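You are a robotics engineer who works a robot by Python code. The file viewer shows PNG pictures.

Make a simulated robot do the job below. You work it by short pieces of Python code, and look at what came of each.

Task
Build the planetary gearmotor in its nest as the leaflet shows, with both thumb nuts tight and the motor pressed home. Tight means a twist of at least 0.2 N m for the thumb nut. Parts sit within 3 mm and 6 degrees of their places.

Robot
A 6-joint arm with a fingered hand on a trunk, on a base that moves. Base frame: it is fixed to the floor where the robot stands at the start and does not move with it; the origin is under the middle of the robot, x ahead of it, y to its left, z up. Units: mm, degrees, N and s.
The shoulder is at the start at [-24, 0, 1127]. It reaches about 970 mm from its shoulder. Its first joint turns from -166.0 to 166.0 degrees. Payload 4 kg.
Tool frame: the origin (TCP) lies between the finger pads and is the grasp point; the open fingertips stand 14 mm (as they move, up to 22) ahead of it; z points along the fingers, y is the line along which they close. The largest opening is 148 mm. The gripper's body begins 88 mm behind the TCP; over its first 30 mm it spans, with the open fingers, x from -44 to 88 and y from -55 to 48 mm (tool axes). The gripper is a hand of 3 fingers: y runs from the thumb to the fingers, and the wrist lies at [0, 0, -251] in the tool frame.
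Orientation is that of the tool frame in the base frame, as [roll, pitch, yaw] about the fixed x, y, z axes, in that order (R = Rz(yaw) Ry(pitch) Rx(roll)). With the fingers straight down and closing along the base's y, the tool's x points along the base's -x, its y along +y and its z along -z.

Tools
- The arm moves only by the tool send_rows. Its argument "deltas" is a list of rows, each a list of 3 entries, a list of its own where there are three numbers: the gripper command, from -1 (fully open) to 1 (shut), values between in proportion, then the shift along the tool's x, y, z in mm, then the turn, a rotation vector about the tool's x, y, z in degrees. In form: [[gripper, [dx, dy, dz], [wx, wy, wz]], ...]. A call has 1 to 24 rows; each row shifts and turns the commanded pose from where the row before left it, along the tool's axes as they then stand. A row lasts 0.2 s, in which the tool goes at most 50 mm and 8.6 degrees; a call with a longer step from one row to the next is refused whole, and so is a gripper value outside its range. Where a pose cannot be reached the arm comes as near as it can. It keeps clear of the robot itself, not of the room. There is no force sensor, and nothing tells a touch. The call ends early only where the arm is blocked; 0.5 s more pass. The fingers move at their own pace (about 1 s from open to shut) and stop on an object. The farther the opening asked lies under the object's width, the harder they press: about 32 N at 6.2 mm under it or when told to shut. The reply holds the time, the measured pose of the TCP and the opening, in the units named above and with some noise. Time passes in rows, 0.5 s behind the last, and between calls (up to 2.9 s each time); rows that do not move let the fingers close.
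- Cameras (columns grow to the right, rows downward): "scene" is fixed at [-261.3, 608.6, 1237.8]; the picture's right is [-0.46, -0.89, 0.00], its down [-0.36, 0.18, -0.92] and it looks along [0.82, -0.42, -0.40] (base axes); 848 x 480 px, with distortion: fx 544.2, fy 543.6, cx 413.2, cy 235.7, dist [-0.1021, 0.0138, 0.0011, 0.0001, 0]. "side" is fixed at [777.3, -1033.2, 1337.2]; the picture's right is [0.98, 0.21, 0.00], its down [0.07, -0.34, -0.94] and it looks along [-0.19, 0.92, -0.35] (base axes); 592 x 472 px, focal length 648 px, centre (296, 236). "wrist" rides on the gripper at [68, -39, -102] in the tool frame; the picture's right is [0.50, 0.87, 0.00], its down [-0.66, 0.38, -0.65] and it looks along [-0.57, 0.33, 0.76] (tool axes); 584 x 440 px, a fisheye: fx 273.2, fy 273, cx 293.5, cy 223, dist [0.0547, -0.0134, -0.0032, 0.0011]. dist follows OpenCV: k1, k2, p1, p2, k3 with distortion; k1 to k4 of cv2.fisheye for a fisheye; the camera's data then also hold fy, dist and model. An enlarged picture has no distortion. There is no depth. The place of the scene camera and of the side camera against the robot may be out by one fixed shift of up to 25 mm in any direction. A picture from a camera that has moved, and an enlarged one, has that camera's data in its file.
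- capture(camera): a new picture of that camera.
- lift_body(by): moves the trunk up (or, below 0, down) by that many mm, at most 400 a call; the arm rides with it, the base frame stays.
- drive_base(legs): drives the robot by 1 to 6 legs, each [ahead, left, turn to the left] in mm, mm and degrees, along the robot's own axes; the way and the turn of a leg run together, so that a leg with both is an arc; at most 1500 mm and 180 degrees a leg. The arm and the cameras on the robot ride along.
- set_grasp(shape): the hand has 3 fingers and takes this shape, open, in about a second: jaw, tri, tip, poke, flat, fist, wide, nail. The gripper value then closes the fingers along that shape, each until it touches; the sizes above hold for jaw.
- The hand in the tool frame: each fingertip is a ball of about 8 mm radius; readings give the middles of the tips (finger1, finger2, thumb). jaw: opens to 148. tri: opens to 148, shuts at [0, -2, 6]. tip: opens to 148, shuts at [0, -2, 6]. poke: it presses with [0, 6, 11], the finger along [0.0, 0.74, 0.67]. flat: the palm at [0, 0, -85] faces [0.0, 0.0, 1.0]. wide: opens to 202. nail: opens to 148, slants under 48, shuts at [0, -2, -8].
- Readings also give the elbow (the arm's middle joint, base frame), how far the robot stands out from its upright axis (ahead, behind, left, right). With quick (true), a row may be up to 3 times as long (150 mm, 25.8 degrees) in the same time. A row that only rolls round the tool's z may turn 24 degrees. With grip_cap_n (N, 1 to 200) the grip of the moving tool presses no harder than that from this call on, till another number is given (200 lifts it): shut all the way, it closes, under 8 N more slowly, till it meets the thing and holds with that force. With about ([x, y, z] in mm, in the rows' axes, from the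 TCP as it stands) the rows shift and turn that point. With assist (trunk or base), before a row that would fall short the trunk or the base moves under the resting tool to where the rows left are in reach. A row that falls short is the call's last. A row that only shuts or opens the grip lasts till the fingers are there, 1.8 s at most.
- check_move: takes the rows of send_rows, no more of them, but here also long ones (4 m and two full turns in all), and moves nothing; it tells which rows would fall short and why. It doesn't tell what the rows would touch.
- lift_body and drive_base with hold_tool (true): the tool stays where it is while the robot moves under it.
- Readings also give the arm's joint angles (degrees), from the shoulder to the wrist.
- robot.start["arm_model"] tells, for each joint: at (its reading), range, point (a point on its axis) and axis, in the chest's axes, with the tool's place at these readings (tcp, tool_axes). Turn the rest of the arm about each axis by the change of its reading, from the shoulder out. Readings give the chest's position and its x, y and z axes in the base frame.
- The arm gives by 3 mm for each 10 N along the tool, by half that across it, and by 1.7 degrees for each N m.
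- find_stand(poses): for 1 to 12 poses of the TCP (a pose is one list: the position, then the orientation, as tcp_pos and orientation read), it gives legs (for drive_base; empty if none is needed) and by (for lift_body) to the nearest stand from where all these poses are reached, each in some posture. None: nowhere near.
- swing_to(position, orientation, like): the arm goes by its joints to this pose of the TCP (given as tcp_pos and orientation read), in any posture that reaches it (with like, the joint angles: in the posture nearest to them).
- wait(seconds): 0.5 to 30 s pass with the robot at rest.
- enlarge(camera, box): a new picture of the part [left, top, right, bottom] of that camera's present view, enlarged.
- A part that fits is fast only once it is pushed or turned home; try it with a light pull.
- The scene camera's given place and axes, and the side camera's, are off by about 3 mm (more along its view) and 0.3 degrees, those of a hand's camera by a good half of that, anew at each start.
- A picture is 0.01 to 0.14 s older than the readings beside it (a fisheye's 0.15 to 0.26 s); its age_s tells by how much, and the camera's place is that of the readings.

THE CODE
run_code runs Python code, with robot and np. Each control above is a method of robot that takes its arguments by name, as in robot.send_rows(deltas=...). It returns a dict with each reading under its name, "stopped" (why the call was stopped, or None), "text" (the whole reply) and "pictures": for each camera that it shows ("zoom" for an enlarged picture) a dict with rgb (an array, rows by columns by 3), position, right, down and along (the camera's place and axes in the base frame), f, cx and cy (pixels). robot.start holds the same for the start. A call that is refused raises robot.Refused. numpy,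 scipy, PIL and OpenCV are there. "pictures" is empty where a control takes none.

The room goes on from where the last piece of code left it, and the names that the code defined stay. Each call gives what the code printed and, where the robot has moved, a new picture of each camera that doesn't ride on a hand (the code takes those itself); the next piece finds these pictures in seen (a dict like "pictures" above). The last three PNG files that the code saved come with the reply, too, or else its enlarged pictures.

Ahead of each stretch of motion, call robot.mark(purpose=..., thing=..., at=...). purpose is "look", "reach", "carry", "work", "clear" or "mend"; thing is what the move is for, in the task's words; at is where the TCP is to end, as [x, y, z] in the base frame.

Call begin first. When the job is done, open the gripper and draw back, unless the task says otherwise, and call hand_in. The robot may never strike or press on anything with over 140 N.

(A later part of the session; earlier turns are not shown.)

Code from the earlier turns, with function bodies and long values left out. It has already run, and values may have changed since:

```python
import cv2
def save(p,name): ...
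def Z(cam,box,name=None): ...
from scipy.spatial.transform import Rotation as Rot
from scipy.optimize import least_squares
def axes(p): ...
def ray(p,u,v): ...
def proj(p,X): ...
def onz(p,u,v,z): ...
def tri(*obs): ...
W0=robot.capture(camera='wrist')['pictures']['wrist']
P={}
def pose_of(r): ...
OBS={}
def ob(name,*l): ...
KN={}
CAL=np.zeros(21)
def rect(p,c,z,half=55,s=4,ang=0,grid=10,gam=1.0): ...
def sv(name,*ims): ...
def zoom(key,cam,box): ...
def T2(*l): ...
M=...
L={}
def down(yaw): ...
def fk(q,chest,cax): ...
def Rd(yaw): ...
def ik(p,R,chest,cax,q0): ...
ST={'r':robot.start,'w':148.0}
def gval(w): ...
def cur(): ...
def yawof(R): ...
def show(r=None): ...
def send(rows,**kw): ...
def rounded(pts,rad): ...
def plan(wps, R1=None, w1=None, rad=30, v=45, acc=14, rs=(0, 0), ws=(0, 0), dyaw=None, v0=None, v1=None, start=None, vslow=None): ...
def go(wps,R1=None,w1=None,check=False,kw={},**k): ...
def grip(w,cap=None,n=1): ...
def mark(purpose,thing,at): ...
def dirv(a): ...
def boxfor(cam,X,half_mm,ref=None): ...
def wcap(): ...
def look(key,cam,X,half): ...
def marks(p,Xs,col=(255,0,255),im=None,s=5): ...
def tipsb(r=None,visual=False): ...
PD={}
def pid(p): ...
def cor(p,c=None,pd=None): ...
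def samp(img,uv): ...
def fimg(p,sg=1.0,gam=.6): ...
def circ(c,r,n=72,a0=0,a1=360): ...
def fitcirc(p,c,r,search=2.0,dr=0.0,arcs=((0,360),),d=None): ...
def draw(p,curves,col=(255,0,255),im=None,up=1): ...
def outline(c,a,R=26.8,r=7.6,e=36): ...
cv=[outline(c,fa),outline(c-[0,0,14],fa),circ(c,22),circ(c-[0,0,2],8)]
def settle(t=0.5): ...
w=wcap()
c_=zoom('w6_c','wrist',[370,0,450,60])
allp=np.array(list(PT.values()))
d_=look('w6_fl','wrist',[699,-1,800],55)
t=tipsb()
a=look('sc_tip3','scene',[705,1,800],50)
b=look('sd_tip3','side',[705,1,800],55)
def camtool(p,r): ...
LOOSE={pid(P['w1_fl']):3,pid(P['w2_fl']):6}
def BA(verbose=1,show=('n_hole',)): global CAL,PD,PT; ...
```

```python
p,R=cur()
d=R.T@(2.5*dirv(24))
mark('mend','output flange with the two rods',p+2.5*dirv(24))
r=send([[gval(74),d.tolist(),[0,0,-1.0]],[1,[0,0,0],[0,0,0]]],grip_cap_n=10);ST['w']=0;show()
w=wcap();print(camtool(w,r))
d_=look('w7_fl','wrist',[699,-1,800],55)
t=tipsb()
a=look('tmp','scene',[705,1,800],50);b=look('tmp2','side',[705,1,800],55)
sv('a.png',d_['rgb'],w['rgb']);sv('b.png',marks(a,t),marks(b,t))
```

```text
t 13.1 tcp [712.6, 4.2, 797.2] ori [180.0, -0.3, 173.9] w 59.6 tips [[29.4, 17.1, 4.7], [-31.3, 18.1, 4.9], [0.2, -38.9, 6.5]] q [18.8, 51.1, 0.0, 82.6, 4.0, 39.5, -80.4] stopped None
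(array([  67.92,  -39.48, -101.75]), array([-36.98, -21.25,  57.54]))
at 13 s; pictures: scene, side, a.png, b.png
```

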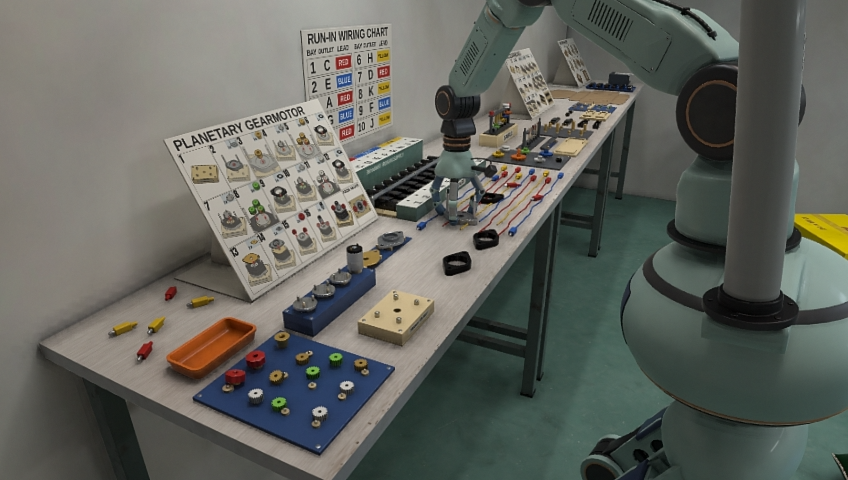

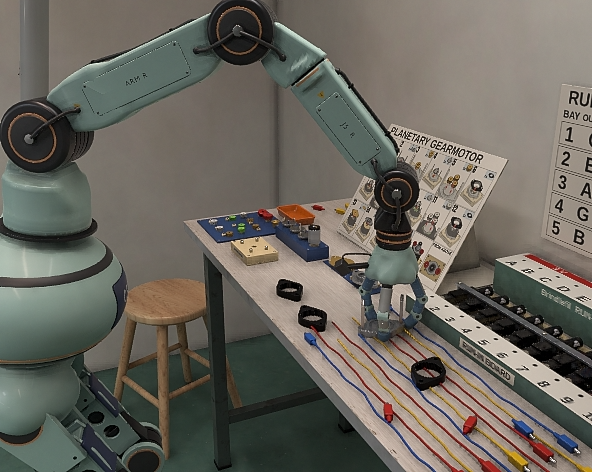

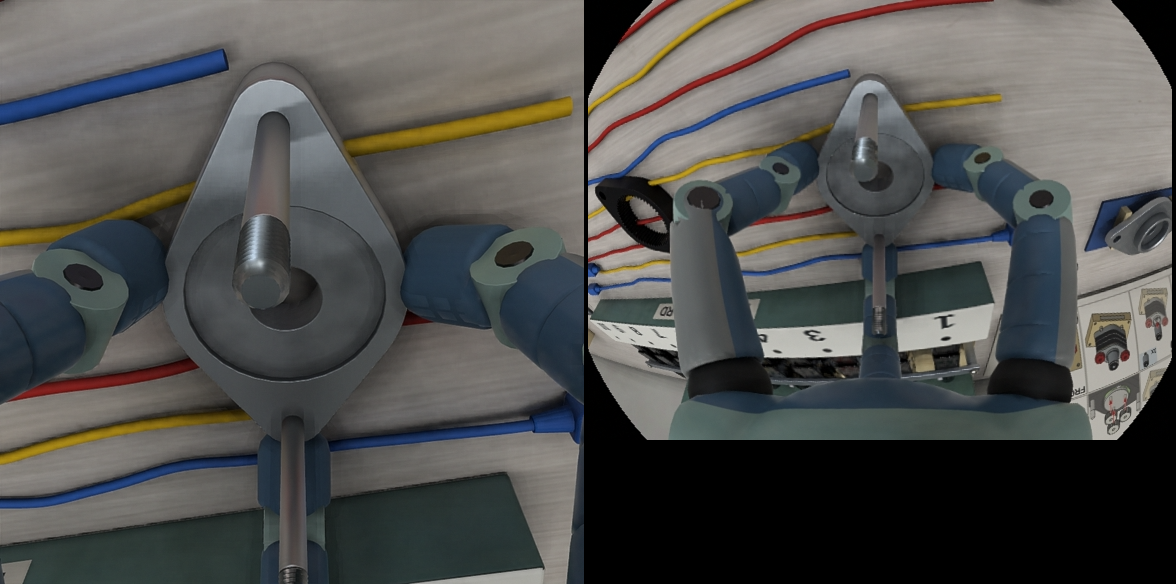

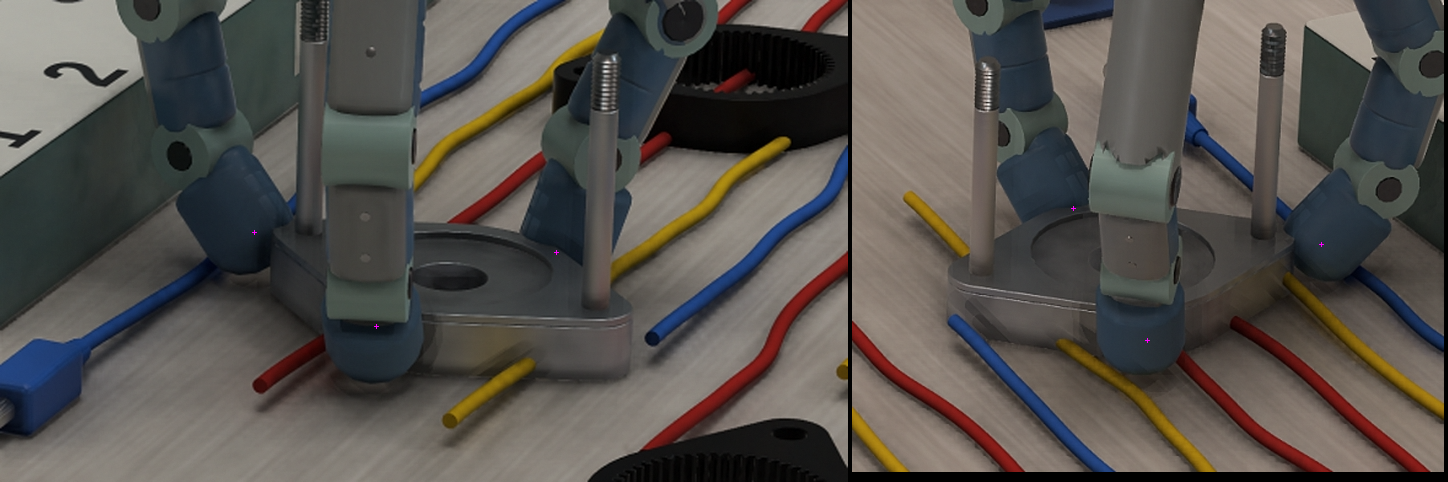

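```python
RCT=Rot.from_rotvec(np.radians([-36.95,-21.29,57.41])).as_matrix()
def tcpcam(p):
    R=axes(p).T@RCT.T; return np.array(p['position'])-R@np.array([68,-39,-102.]),R
for k in ['w_fl','w1_fl','w2_fl','w3_fl','w4_fl','w5_fl','w6_fl','w7_fl']:
    t,R=tcpcam(P[k]);print(k,t,Rot.from_matrix(R).as_euler('xyz',degrees=True))
# generic edge fit: model(params)->(points, normals); normals in 3D
def edgefit(pics,model,x0,span,iters=4,d=None,wts=None,pw=0.5):
    qs=[cor(p) for p in pics];ims=[fimg(p) for p in pics];x0=np.array(x0,float);span=np.array(span,float)
    def sc(x,dd):
        s=0
        for j,(q,im) in enumerate(zip(qs,ims)):
            X,N=model(x,q); uv=proj(q,X); n=proj(q,X+0.1*N)-uv; n/=np.linalg.norm(n,axis=1,keepdims=True)+1e-9
            A=samp(im,uv+dd*n)-samp(im,uv-dd*n); s+=(np.linalg.norm(A,axis=1)**pw).mean()*(wts[j] if wts else 1)
        return s
    from scipy.optimize import minimize
    x=x0.copy();free=span>0
    for dd,k in ((6,1.),(3,.4),(1.5,.15)):
        def f(y):
            xx=x.copy();xx[free]+=y*span[free]*k;return -sc(xx,dd)
        n=free.sum();s=minimize(f,np.zeros(n),method='Nelder-Mead',options={'initial_simplex':np.r_[np.zeros((1,n)),np.eye(n)*.7],'xatol':.02,'fatol':1e-5,'maxiter':400})
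        x[free]+=s.x*span[free]*k
    return x,-s.fun
def cn(c,r,a0=0,a1=360,n=60,R=np.eye(3)):
    a=np.radians(np.linspace(a0,a1,n,endpoint=False));N=np.c_[np.cos(a),np.sin(a),0*a]@R.T;return np.array(c,float)+r*N,N
def on(c,a,R=26.8,r=7.6,e=36,n=120):
    O=outline(c,a,R,r,e);s=np.r_[0,np.cumsum(np.linalg.norm(np.diff(O,axis=0),axis=1))];t=np.linspace(0,s[-1],n,endpoint=False)
    X=np.array([np.interp(t,s,O[:,k]) for k in range(3)]).T;T=np.roll(X,-1,0)-np.roll(X,1,0);N=np.c_[T[:,1],-T[:,0],0*t];return X,N/np.linalg.norm(N,axis=1,keepdims=True)
def cat(*l): return np.concatenate([a for a,b in l]),np.concatenate([b for a,b in l])
def mflange(x,q):
    c=x[:3];a=x[3];return cat(on(c,a),cn(c,22),cn(c-[0,0,2],8,n=24),cn(c+36*dirv(a)+[0,0,55],2,n=12),cn(c-36*dirv(a)+[0,0,55],2,n=12))
p=P['w7_fl'];c0=onz(cor(p),283,286,795.5)
x,s=edgefit([p],mflange,[*c0,25],[1,1,1,1]);print(x,s)
sv('a.png',marks(p,mflange(x,0)[0],s=2))
FLh=x.copy()
```

```text
w_fl [ 402.3   -72.02 1055.23] [ 179.98    0.02 -179.96]
w1_fl [ 547.23   57.19 1054.37] [-179.93    0.1  -155.07]
w2_fl [698.13  -0.   870.27] [ 179.87    0.15 -157.47]
w3_fl [698.72   1.94 800.29] [-179.8     0.19 -156.92]
w4_fl [698.93   1.6  804.54] [-179.63    0.32 -156.99]
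w5_fl [709.88   3.37 797.51] [-179.9    -0.28  172.73]
w6_fl [709.7    3.25 797.51] [-179.92   -0.28  172.86]
w7_fl [712.61   3.73 796.94] [179.93  -0.35 173.8 ]
[697.37  -7.16 794.25  26.03] 0.20870982110500336
at 13 s; pictures: a.png
```

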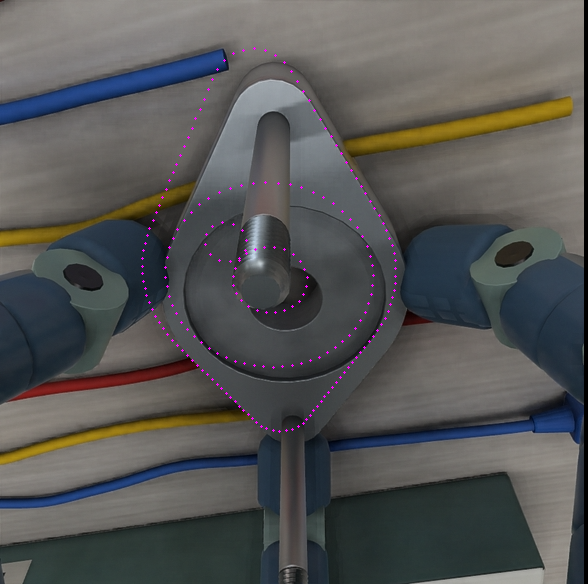

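```python
def edgefit(pics,model,x0,prior,ranges=(7,4,2.5,2),thr=0.012,ret=False):
    qs=[cor(p) for p in pics];ims=[fimg(p,0.9) for p in pics];x0=np.array(x0,float);prior=np.array(prior,float);free=prior>0;x=x0.copy()
    for rg in ranges:
        data=[]
        for q,im in zip(qs,ims):
            out=model(x,q);X,N=out[:2]; uv=proj(q,X); n=proj(q,X+0.1*N)-uv
            if len(out)>2:
                tt=proj(q,X+0.1*out[2])-uv
            else:
                tt=proj(q,X+0.1*np.cross([0,0,1.],N))-uv
            nn=np.c_[tt[:,1],-tt[:,0]];nn/=np.linalg.norm(nn,axis=1,keepdims=True)+1e-9
            o=np.arange(-rg,rg+.01,.25);G=uv[:,None]+o[None,:,None]*nn[:,None]
            g=np.linalg.norm(samp(im,G+.75*nn[:,None])-samp(im,G-.75*nn[:,None]),axis=2)
            i=(g*(1-.35*(o/rg)**2)).argmax(1);gm=g[np.arange(len(i)),i];H,W=im.shape[:2]
            ok=(gm>thr)&(i>0)&(i<len(o)-1)&(uv[:,0]>2)&(uv[:,0]<W-3)&(uv[:,1]>2)&(uv[:,1]<H-3)
            data.append((uv+o[i][:,None]*nn,nn,ok*np.minimum(1,gm/(3*thr))))
        def f(y):
            xx=x.copy();xx[free]=y;r=[(y-x0[free])/prior[free]]
            for q,(E,nn,wt) in zip(qs,data): r.append(((proj(q,model(xx,q)[0])-E)*nn).sum(1)*wt/.7)
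            return np.concatenate(r)
        s=least_squares(f,x[free],loss='cauchy',f_scale=max(1,rg/2),max_nfev=12,diff_step=None,x_scale=1.);x[free]=s.x
    r=f(s.x)[free.sum():];wt=np.concatenate([d[2] for d in data])
    return x,(round(float(np.mean((np.abs(r)<1.2)&(wt>0))),2),round(float(np.median(np.abs(r[wt>0]))*.7),2))
def dots(p,X,col=(255,0,255),im=None,up=1):
    im=(cv2.resize(p['rgb'],None,fx=up,fy=up,interpolation=cv2.INTER_CUBIC) if up!=1 else p['rgb'].copy()) if im is None else im
    for u,v in (proj(cor(p),X)+.5)*up-.5:
        if abs(u)<5000 and abs(v)<5000: cv2.circle(im,(int(round(u*16)),int(round(v*16))),12,col,-1,cv2.LINE_AA,4)
    return im
p=P['w7_fl'];e1=onz(cor(p),274,126,795.5);e2=onz(cor(p),293,425,795.5);c0=(e1+e2)/2;d=e2-e1
x,s=edgefit([p],mflange,[*c0,np.degrees(np.arctan2(d[1],d[0]))],[3,3,3,3]);print(c0,x,s)
sv('a.png',dots(p,mflange(x,0)[0]))
FLh=x.copy()
```

```text
[699.71  -2.48 795.5 ] [700.08  -2.49 794.43  26.25] (0.78, 0.28)
at 13 s; pictures: a.png
```

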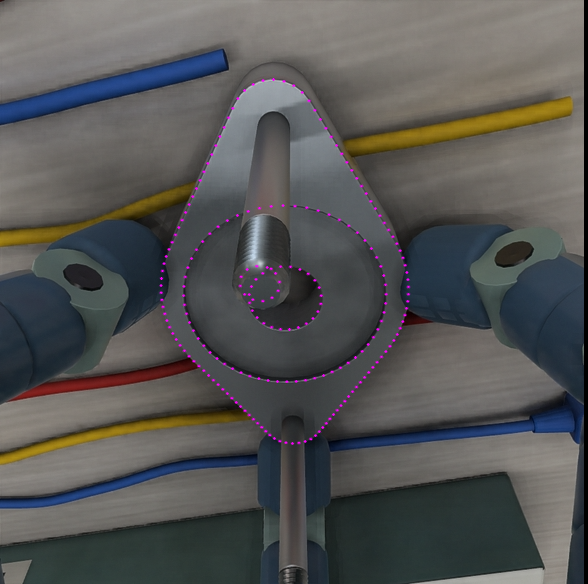

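```python
def go(wps,R1=None,w1=None,check=False,kw={},hold=2,pre=[],post=[],**k):
    rows,poses,w1=plan(wps,R1,w1,**k)
    if check:
        t=robot.check_move(deltas=rows[:24])['text']
        if not t.startswith('every'): print(t); raise Exception('reach')
    rows=pre+rows+post
    rows=rows+[[rows[-1][0],[0,0,0],[0,0,0]]]*hold
    r=send(rows,**kw); ST['w']=w1; ST['goal']=poses[-1]; print(len(rows),'rows;',end=' '); show(); return r
def Rz(a): return Rot.from_euler('z',a,degrees=True).as_matrix()
NC=(PT['n_sA']+PT['n_sB']+PT['n_sC']+PT['n_sD'])/4;d=PT['n_sD']-PT['n_sA']+PT['n_sC']-PT['n_sB'];NA=np.degrees(np.arctan2(d[1],d[0]));print(NC,NA,PT['n_hole'])
p,R=cur();rot=(NA-180)-FLh[3];off=Rz(rot)@(p-FLh[:3]);tg=np.array([NC[0]+off[0],NC[1]+off[1],832.]);R1=Rz(rot)@R
mark('carry','output flange with the two rods',tg-[0,0,13])
go([p+[0,0,65],tg+[0,0,32],tg],R1,rad=35,rs=(20,25),v=42,acc=11,check=True)
w=wcap();print(tcpcam(w)[0])
a=look('wn1','wrist',[*NC[:2],815],62);b=look('sn1','scene',[*NC[:2],820],45);c_=look('dn1','side',[*NC[:2],820],60)
sv('a.png',a['rgb'],w['rgb']);sv('b.png',b['rgb'],c_['rgb'])
```

```text
[380.34 307.08 803.49] 126.2723769933856 [380.36 307.05 803.22]
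18 rows; t 16.8 tcp [389.6, 296.5, 831.8] ori [179.8, -0.3, 94.1] w 59.4 tips [[29.4, 17.1, 4.7], [-30.3, 17.7, 4.6], [0.2, -38.9, 6.5]] q [-28.6, 33.8, 0.0, 117.3, -9.2, 22.2, 57.9] stopped None
[390.75 294.99 831.15]
at 17 s; pictures: scene, side, a.png, b.png
```

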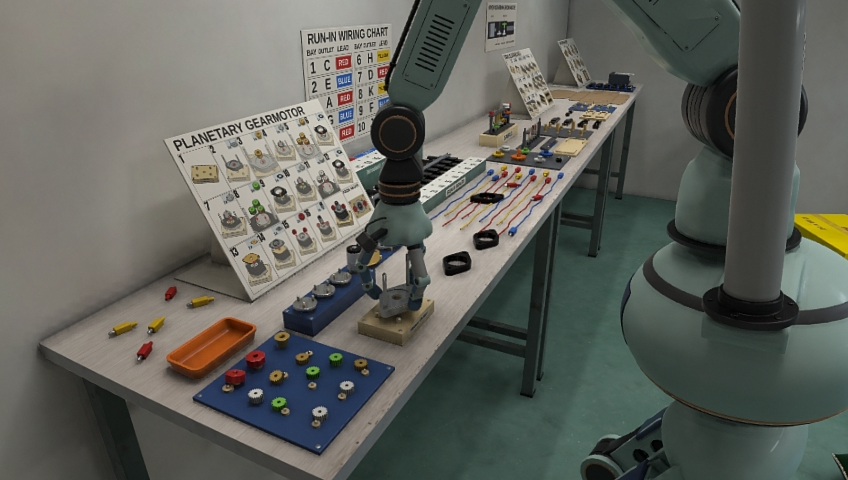

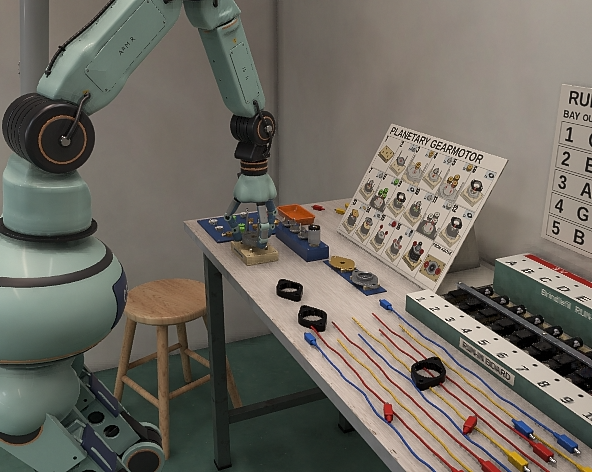

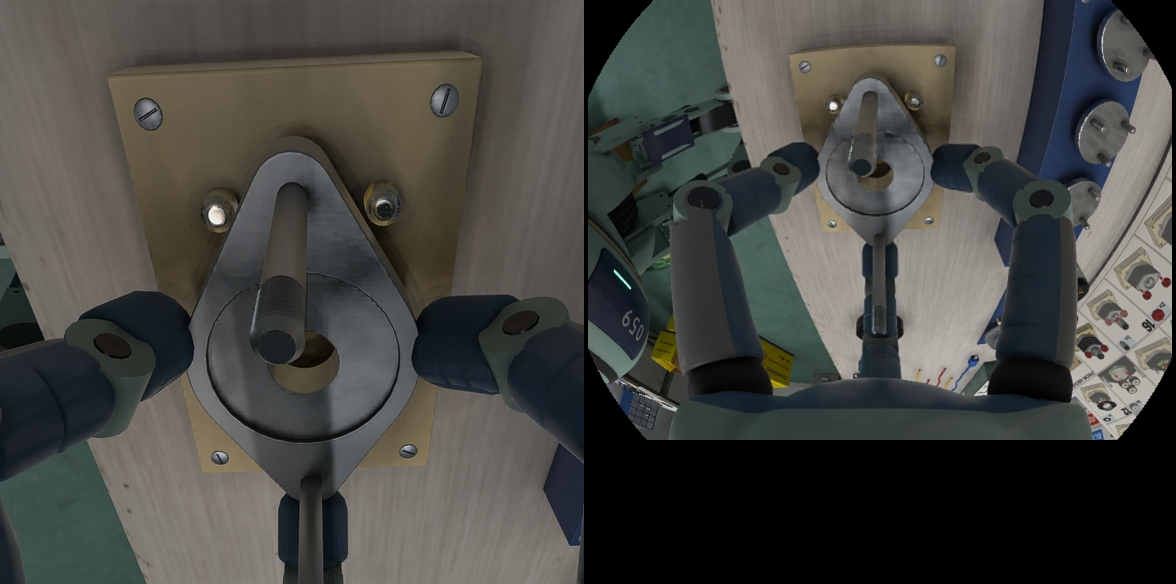

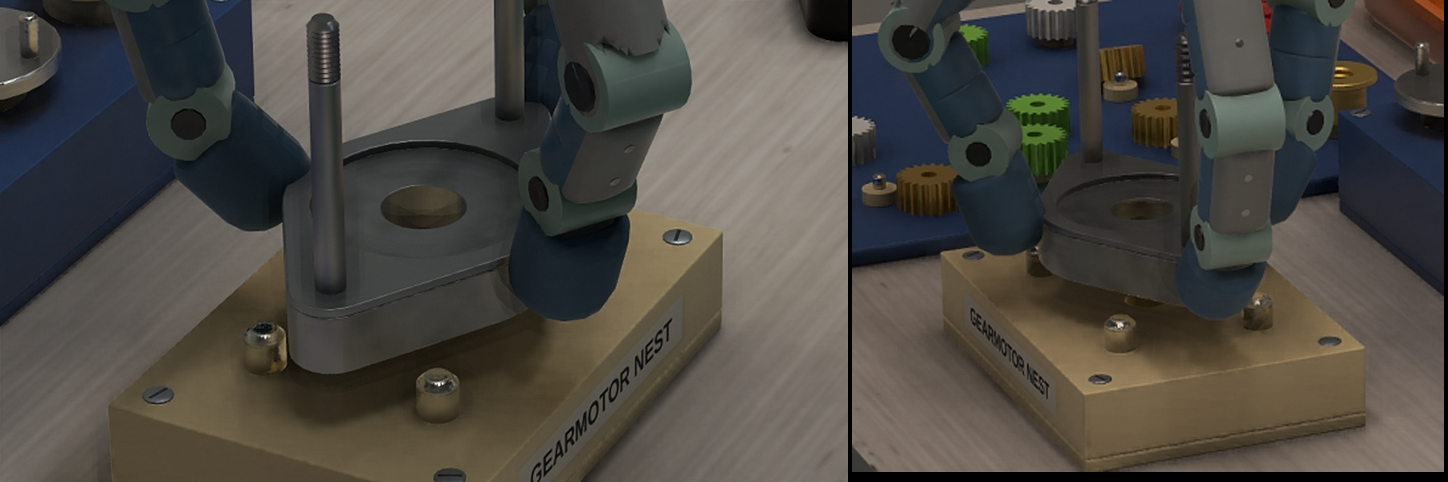

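```python
def cfit(p,c,r,prior=2,ranges=(7,4,2.5,2),rp=.3,arc=(0,360),n=36):
    x,s=edgefit([p] if isinstance(p,dict) else p,lambda x,q:cn(x[:3],x[3],*arc,n=n),[*c,r],[prior,prior,0 if isinstance(p,dict) else prior,rp],ranges);return x,s
for n,uv in [('n_sC',(148,114)),('n_sD',(445,101)),('n_sB',(220,458)),('n_sA',(408,452))]:
    x,s=cfit(P['wn1'],onz(cor(P['wn1']),*uv,803.3),3.1,ranges=(4,2.5,2));u=proj(cor(P['wn1']),x[:3])[0];print(n,x,s,u,PT[n]);ob(n,('wn1',*u))
BA(show=('n_hole','n_sA','n_sB','n_sC','n_sD'))
NC=(PT['n_sA']+PT['n_sB']+PT['n_sC']+PT['n_sD'])/4;d=PT['n_sD']-PT['n_sA']+PT['n_sC']-PT['n_sB'];NA=np.degrees(np.arctan2(d[1],d[0]));print(NC,NA)
def tiltR(a,b): return Rot.from_rotvec(np.radians([a,b,0])).as_matrix()
def posed(x,m):
    R=tiltR(x[4],x[5])@Rz(x[3]);X,N=m[:2];T=m[2] if len(m)>2 else np.cross([0,0,1.],N);return x[:3]+X@R.T,N@R.T,T@R.T
O=np.zeros(3)
def rodlines(q,x,cs,r,z0,z1,n=12):
    R=tiltR(x[4],x[5])@Rz(x[3]);cam=R.T@(q['position']-x[:3]);X=[];N=[]
    for c in cs:
        d=cam[:2]-np.array(c[:2]);D=np.linalg.norm(d);a=np.arctan2(d[1],d[0]);b=np.arccos(min(.99,r/D))
        for sg in(1,-1):
            nn=np.array([np.cos(a+sg*b),np.sin(a+sg*b),0])
            for z in np.linspace(z0,z1,n): X.append(np.array([c[0],c[1],z])+r*nn);N.append(nn)
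    return np.array(X),np.array(N),np.tile([0,0,1.],(len(X),1))
def cat3(*l):
    l=[m if len(m)>2 else (m[0],m[1],np.cross([0,0,1.],m[1])) for m in l];return tuple(np.concatenate([m[i] for m in l]) for i in range(3))
FL0=cat3(on(O,0),cn(O,22),cn([0,0,-2],8,n=24))
def mfl6(x,q): return posed(x,cat3(FL0,rodlines(q,x,[(36,0),(-36,0)],3,4,42)))
p=P['wn1'];e1=onz(cor(p),292,196,829.5);e2=onz(cor(p),311,484,829.5);c0=(e1+e2)/2;d=e1-e2
for pics in(['wn1'],['wn1','sn1','dn1']):
    x,s=edgefit([P[k] for k in pics],mfl6,[*c0,np.degrees(np.arctan2(d[1],d[0])),0,0],[3,3,3,3,2,2]);print(c0,x,s)
sv('a.png',*[dots(P[k],mfl6(x,cor(P[k]))[0]) for k in pics[:2]])
```

```text
n_sC [329.91 326.65 803.3    3.01] (1.0, 0.04) [147.9  114.11] [327.14 327.46 803.47]
n_sD [379.66 363.15 803.3    2.86] (0.83, 0.41) [444.99 100.92] [376.8  364.01 803.53]
n_sB [386.25 249.9  803.3    2.81] (0.89, 0.23) [219.11 458.03] [383.9  250.07 803.5 ]
n_sA [435.79 286.42 803.3    2.85] (0.92, 0.24) [408.06 451.51] [433.5  286.8  803.44]
[[-12.46, 0.95, 1.45], [-0.07, 0.38, 0.03], [-0.4, 0.21, -0.14], [-0.13, -0.32, -0.84], [-0.08, 0.04, -0.04], [0.25, -0.1, 0.04], [0.1, -0.13, -0.11]] 42.65457599096975
[[ 334.3  -111.1  1157.2     0.18    0.14    0.22    0.03   -0.09   -0.01]
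 [ 346.7   359.6   933.3    -0.11   -0.04   -0.16   -0.      0.02    0.01]
 [ 501.8    -6.8  1156.3     0.6     0.48   -0.55   -0.03   -0.26   -0.03]
 [ 637.9   -26.9   899.9    -0.18    0.36   -0.17    0.11    0.03   -0.04]
 [ 650.1   -62.4   972.      0.43    0.12   -0.18    0.26   -0.04    0.17]
 [ 650.8   -60.5   906.4     0.05   -0.75    0.18   -0.13    0.02    0.01]]
n_hole [381.56 305.75 803.27] [0.56 0.59 0.96] [[0.2, 0.2], [0.3, -0.3]]
n_sA [434.56 285.56 803.55] [0.43 0.49 0.94] [[-0.2, 0.4], [0.3, -0.2], [-0.9, 0.7], [0.1, -0.5], [-0.0, 0.3], [0.8, -0.8], [-0.0, 0.4]]
n_sB [384.96 248.95 803.54] [0.49 0.56 0.9 ] [[-0.0, 0.5], [0.2, -0.3], [-0.1, 0.5]]
n_sC [328.55 326.03 803.43] [0.5  0.55 0.95] [[0.4, -0.1], [0.5, 0.1], [0.0, -0.3]]
n_sD [378.32 362.51 803.49] [0.49 0.52 1.03] [[0.2, -0.4], [0.5, 0.3], [-0.2, -0.3]]
wr2 [678.5   54.82 788.22] [0.44 0.46 0.97] [[-0.8, -4.7], [0.2, -0.2], [0.1, 0.0], [-0.6, -0.7], [-0.7, -0.5], [0.6, 1.1]]
[381.6  305.76 803.5 ] 126.18210863840979
[380.7  306.18 829.5 ] [380.76 305.85 828.3  126.58  -1.22  -0.9 ] (0.79, 0.29)
[380.7  306.18 829.5 ] [380.54 306.33 829.54 126.53  -0.3   -0.6 ] (0.51, 0.54)
at 17 s; pictures: a.png
```

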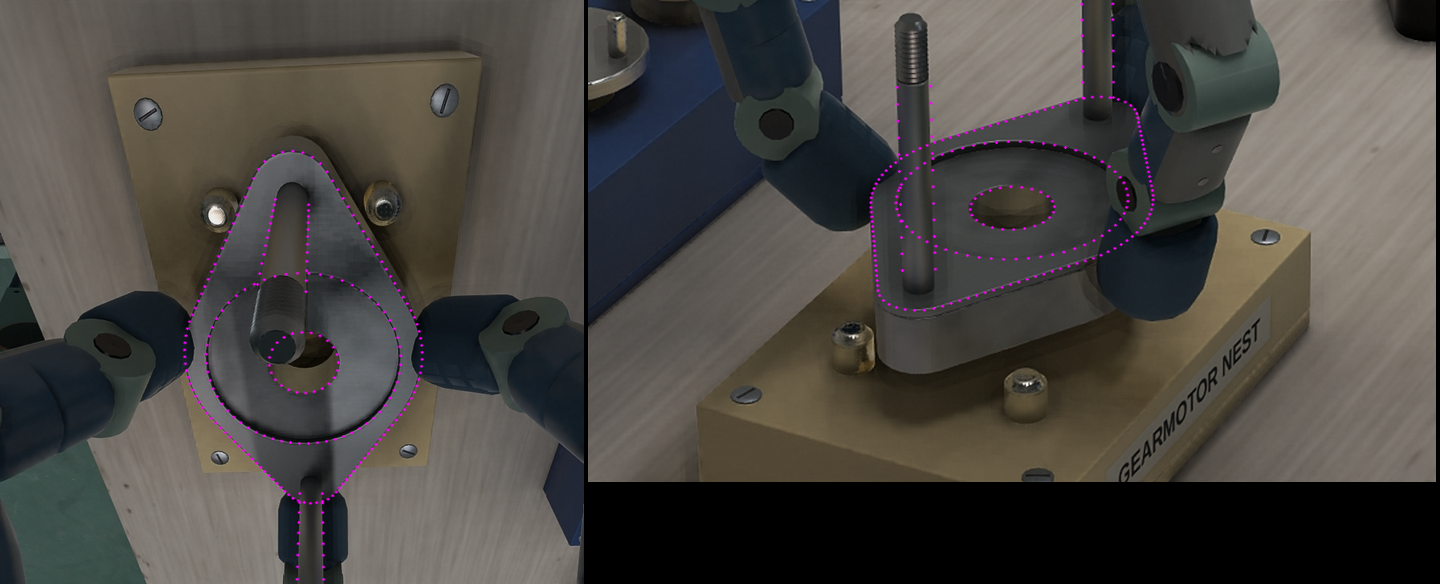

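```python
def rel(steps,w=None,hold=2,kw={},quiet=False):
    # steps: (dx,dy,dz[,dyaw[,w]]) in the base frame, one per row
    p,R=cur();rows=[]
    for s in steps:
        if len(s)>4 and s[4] is not None: ST['w']=s[4]
        elif w is not None: ST['w']=w
        dy=s[3] if len(s)>3 else 0
        rv=np.radians([0,0,dy]) if np.ndim(dy)==0 else np.radians(dy)
        rows.append([gval(ST['w']),(R.T@np.array(s[:3],float)).round(3).tolist(),np.degrees(R.T@rv).round(3).tolist()]);R=Rot.from_rotvec(rv).as_matrix()@R
    rows+=[[rows[-1][0],[0,0,0],[0,0,0]]]*hold
    r=send(rows,**kw)
    if not quiet: show();print('  d',cur()[0]-p,'asked',np.sum([s[:3] for s in steps],0))
    return r
def views(X,hw=45,hs=40,hd=50,tag='v'):
    wcap();return look('w'+tag,'wrist',X,hw),look('s'+tag,'scene',X,hs),look('d'+tag,'side',X,hd)
p,R=cur();mark('carry','output flange with the two rods',p+[1,-.4,-12.6])
rel([(1.0,-.4,-1.5,-.35),(0,0,-3),(0,0,-3.5),(0,0,-3),(0,0,-1.7)])
a,b,c_=views([*NC[:2],815],62,45,60,'n2')
x,s=edgefit([a,b,c_],mfl6,[*NC[:2],817.2,NA,0,0],[3,3,3,3,2,2]);print(x,s)
sv('a.png',dots(a,mfl6(x,cor(a))[0]),b['rgb'])
```

```text
t 18.3 tcp [390.3, 294.4, 819.6] ori [179.9, -0.3, 93.6] w 59.8 tips [[29.4, 17.1, 4.7], [-30.3, 17.7, 4.6], [0.2, -38.9, 6.5]] q [-28.4, 35.5, 0.0, 117.0, -9.6, 20.9, 58.6] stopped None
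  d [  0.7  -2.1 -12.2] asked [  1.   -0.4 -12.7]
[381.   306.51 817.24 125.75   0.19  -0.46] (0.5, 0.54)
at 18 s; pictures: scene, side, a.png
```

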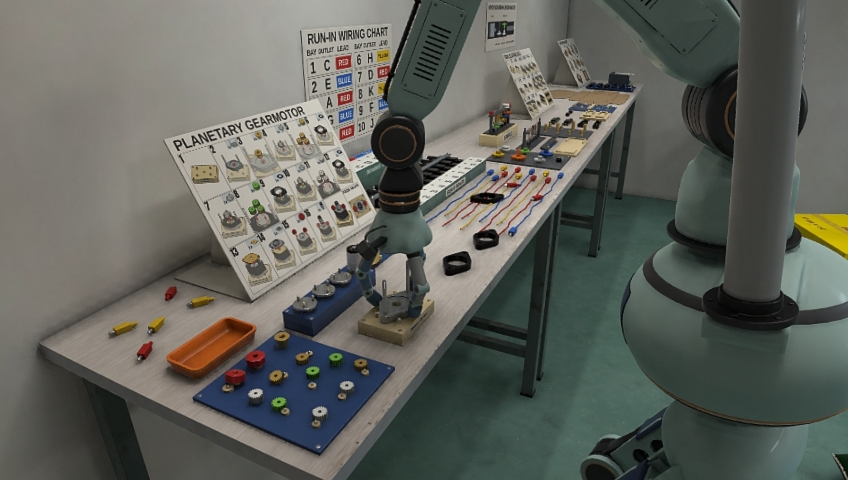

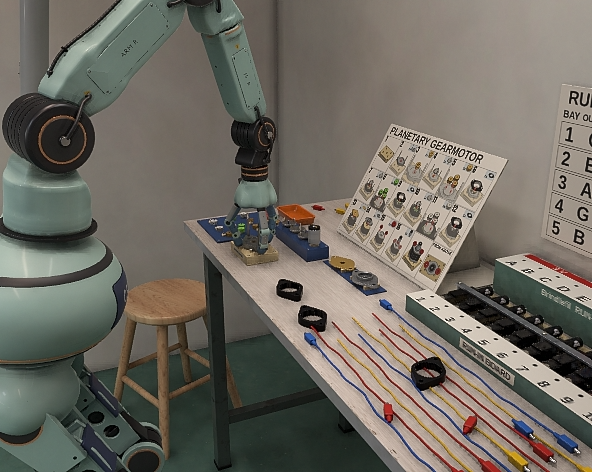

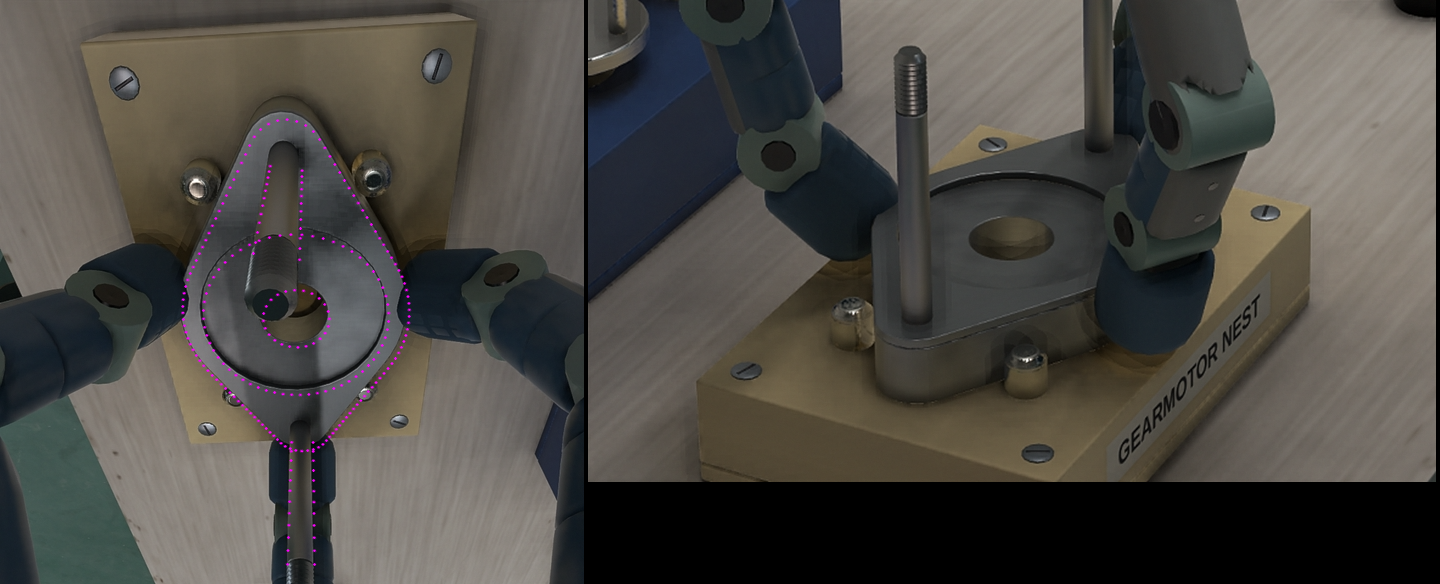

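```python
def BA(verbose=1,show=('n_hole',)):
    global CAL,PT
    names=[n for n in OBS if len(OBS[n])>1 or n in KN]
    X0=np.array([PT[n] if n in PT else (tri(*[(cor(P[k]),u,v) for k,u,v in OBS[n]])[0] if len(OBS[n])>1 else KN[n][0]) for n in names])
    sig=np.r_[[15]*3,[2,2,4],[.25]*3,[2,2,4],[.25]*3,[1.2,1.2,2],[.15]*3]
    keys=sorted({k for n in names for k,_,_ in OBS[n]})
    ids=sorted({pid(P[k]) for k in keys if P[k]['cam']=='wrist'});m=21+6*len(ids)
    psig=np.array([np.array([.7,.7,.7,.12,.12,.12])*min(2.5,LOOSE.get(i,1)) for i in ids])
    byk={k:np.array([(i,u,v) for i,n in enumerate(names) for kk,u,v in OBS[n] if kk==k]) for k in keys}
    sg={k:max(1.0,0.12*P[k]['f']/np.linalg.norm(X0[int(byk[k][0,0])]-P[k]['position'])) for k in keys}
    def f(x):
        c=x[:21];E=x[21:m].reshape(-1,6);pd=dict(zip(ids,E));X=x[m:].reshape(-1,3);r=[c/sig,(E/psig).ravel()]
        for k in keys:
            a=byk[k]; idx=a[:,0].astype(int)
            r.append((proj(cor(P[k],c,pd),X[idx])-a[:,1:]).ravel()/sg[k])
        for i,n in enumerate(names):
            if n in KN: r.append((X[i]-KN[n][0])/KN[n][1])
        return np.concatenate(r)
    s=least_squares(f,np.r_[CAL,np.ravel([PD.get(i,np.zeros(6)) for i in ids]),X0.ravel()],loss='soft_l1',f_scale=2,max_nfev=25)
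    CAL=s.x[:21];PT=dict(zip(names,s.x[m:].reshape(-1,3)));PD.update(dict(zip(ids,s.x[21:m].reshape(-1,6))))
    if verbose:
        print(CAL.reshape(-1,3).round(2).tolist(),s.cost); print(np.c_[ids,np.array([PD[i] for i in ids])])
        for i,n in enumerate(names):
            res=np.array([ (proj(cor(P[k]),PT[n])[0]-(u,v)) for k,u,v in OBS[n]])
            if verbose>1 or abs(res).max()>2.5 or n in show: print(n,PT[n],res.round(1).tolist())
for n,uv in [('n_sC',(125,83)),('n_sD',(437,66)),('n_sB',(208,429)),('n_sA',(399,422))]:
    x,s=cfit(P['wn2'],onz(cor(P['wn2']),*uv,803.3),2.9,ranges=(4,2.5,2));ob(n,('wn2',*proj(cor(P['wn2']),x[:3])[0]))
KN={k:(v[0],1.3) for k,v in KN.items()}
BA(show=('n_hole','n_bB'))
def nestpose():
    global NC,NA
    NC=(PT['n_sA']+PT['n_sB']+PT['n_sC']+PT['n_sD'])/4;d=PT['n_sD']-PT['n_sA']+PT['n_sC']-PT['n_sB'];NA=np.degrees(np.arctan2(d[1],d[0]));print('nest',NC,NA)
nestpose()
def tcptrue(p):
    q=cor(p,np.zeros(21));return tcpcam(q)
print(tcptrue(P['wn1'])[0],tcptrue(P['wn2'])[0],tcptrue(P['wn2'])[0]-tcptrue(P['wn1'])[0],Rot.from_matrix(tcptrue(P['wn2'])[1]).as_euler('xyz',degrees=True))
a,b,c_=P['wn2'],P['sn2'],P['dn2']
x,s=edgefit([a,b,c_],mfl6,[*NC[:2],817.2,NA,0,0],[3,3,3,3,2,2]);print('flange',x,s)
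for k,l in M.items(): L[k]=T2(*l)[0]
a=zoom('sc_t1b','scene',[205,302,347,382]);print(L['bush'])
x,s=cfit(a,L['bush'],11,ranges=(5,3,2));print(x,s)
print('orange rim',onz(cor(a),300,140,806))
sv('a.png',draw(a,[circ(x[:3],11),circ(x[:3]-[0,0,2],11),circ(x[:3]-[0,0,14],7.8),circ(x[:3]-[0,0,18],7)]))
```

```text
[[-12.77, 1.87, 1.75], [-0.13, 0.43, -0.2], [-0.38, 0.18, -0.11], [-0.11, -0.32, -1.19], [-0.05, 0.03, -0.08], [0.85, -0.08, 0.52], [0.09, -0.09, -0.08]] 34.968947251468585
[[ 334.3  -111.1  1157.2     0.45    0.27    0.21    0.02   -0.08   -0.04]
 [ 346.6   361.    920.5     0.25    0.77    0.43    0.07   -0.04    0.03]
 [ 346.7   359.6   933.3    -0.39   -0.44   -0.94   -0.03    0.04   -0.  ]
 [ 501.8    -6.8  1156.3     1.21    1.08   -0.74   -0.1    -0.19   -0.04]
 [ 637.9   -26.9   899.9    -0.38    0.27   -0.61    0.09    0.04   -0.08]
 [ 650.1   -62.4   972.      0.31    0.38   -0.38    0.16   -0.02    0.11]
 [ 650.8   -60.5   906.4     0.11   -1.53    1.31   -0.12    0.02    0.03]]
n_hole [381.45 306.21 802.91] [[0.2, 0.2], [0.3, -0.3]]
n_bB [383.03 240.12 781.19] [[-0.5, -0.5], [-0.8, 0.7]]
nest [381.45 306.25 803.15] 126.14069374105243
[389.8  295.55 831.54] [390.49 295.36 818.45] [  0.7   -0.19 -13.09] [-180.     -0.19   93.64]
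flange [381.12 306.77 816.78 125.78  -0.06  -0.06] (0.61, 0.49)
[388.56 484.67 805.05]
[388.22 484.82 805.05  10.92] (0.94, 0.23)
orange rim [433.34 514.82 806.  ]
at 18 s; pictures: a.png
```

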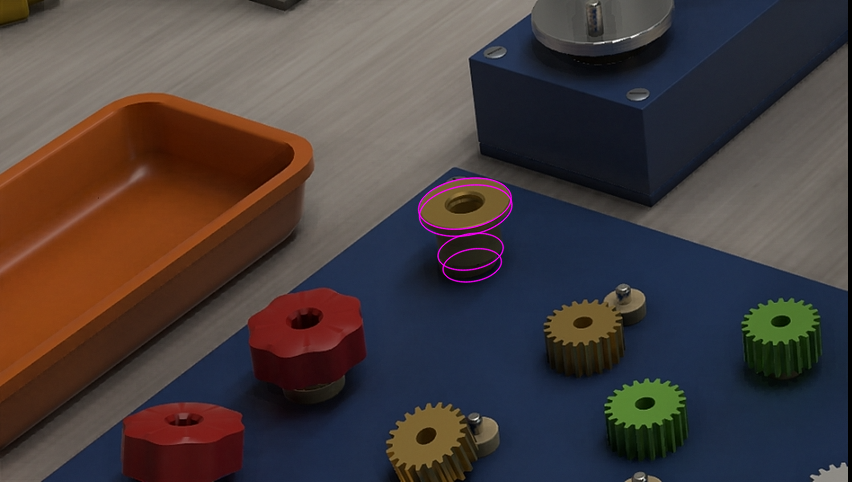

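```python
ST['cmd']=(np.array([390.6,295.3,818.4]),Rot.from_euler('xyz',[180,-.15,93.7],degrees=True).as_matrix())
def cur(): return ST['cmd'][0].copy(),ST['cmd'][1].copy()
LOG=[]
def send(rows,**kw):
    for i in range(0,len(rows),24):
        r=robot.send_rows(deltas=rows[i:i+24],**kw); ST['r']=r
        p,R=cur()
        for g,d,wv in rows[i:i+24]:
            p=p+R@np.array(d);R=R@Rot.from_rotvec(np.radians(wv)).as_matrix()
        ST['cmd']=(p,R)
        if r['stopped'] or 'short' in r['text']: print('STOPPED',r['text']); raise Exception('stopped')
    pm,Rm=pose_of(r);LOG.append((r['time'],p,pm-p,np.degrees(Rot.from_matrix(Rm@R.T).as_rotvec())))
    return r
def show(r=None):
    r=r or ST['r'];p,R=cur();pm,Rm=pose_of(r)
    print('t',r['time'],'cmd',p,round(yawof(R),1),'read-cmd',pm-p,np.degrees(Rot.from_matrix(Rm@R.T).as_rotvec()),'w',r['width'],'tips',r['fingertips'],'q7',r['joint angles'][6])
def rel(steps,w=None,hold=2,kw={},quiet=False):
    p,R=cur();rows=[]
    for s in steps:
        if len(s)>4 and s[4] is not None: ST['w']=s[4]
        elif w is not None: ST['w']=w
        dy=s[3] if len(s)>3 else 0
        rv=np.radians([0,0,dy]) if np.ndim(dy)==0 else np.radians(dy)
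        rows.append([gval(ST['w']),(R.T@np.array(s[:3],float)).round(3).tolist(),np.degrees(R.T@rv).round(3).tolist()]);R=Rot.from_rotvec(rv).as_matrix()@R
    rows+=[[rows[-1][0],[0,0,0],[0,0,0]]]*hold
    r=send(rows,**kw)
    if not quiet: show()
    return r
def setcam(p,t,R):
    # set the picture's correction so that the TCP is at (t,R)
    A=axes(p);pos=t+R@np.array([68,-39,-102.]);A2=(R@RCT).T
    PD[pid(p)]=np.r_[A@(pos-p['position']),np.degrees(Rot.from_matrix(A2@A.T).as_rotvec())]
def wcap(wc=.65):
    p=robot.capture(camera='wrist')['pictures']['wrist'];p['cam']='wrist';ST['wv']=p
    if pid(p) not in PD:
        setcam(p,*cur());PD[pid(p)]*=wc
    return p
def opn(w): ST['w']=w; return [[gval(w),[0,0,0],[0,0,0]]]
p,R=cur();B=np.array([388.3,484.8,805.05])
mark('clear','output flange with the two rods',p+[0,0,75])
send(opn(78))
mark('reach','bush',B+[0,0,4])
go([p+[0,0,85],B+[0,0,98],B+[0,0,32]],Rd(NA),38,rad=25,rs=(70,20),ws=(70,60),check=True)
a,b,c_=views(B+[0,0,15],55,55,60,'b1')
t=tipsb();sv('a.png',draw(a,[circ(B,11)]),ST['wv']['rgb']);sv('b.png',marks(b,t),marks(c_,t))
```

```text
13 rows; t 22.2 cmd [388.3  484.8  837.05] 126.1 read-cmd [ 1.    1.8  -0.75] [ 0.29 -0.41 -0.54] w 38.7 tips [[22.6, 12.7, 5.2], [-22.9, 13.3, 5.6], [-0.2, -28.0, 5.8]] q7 34.0
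at 22 s; pictures: scene, side, a.png, b.png
```

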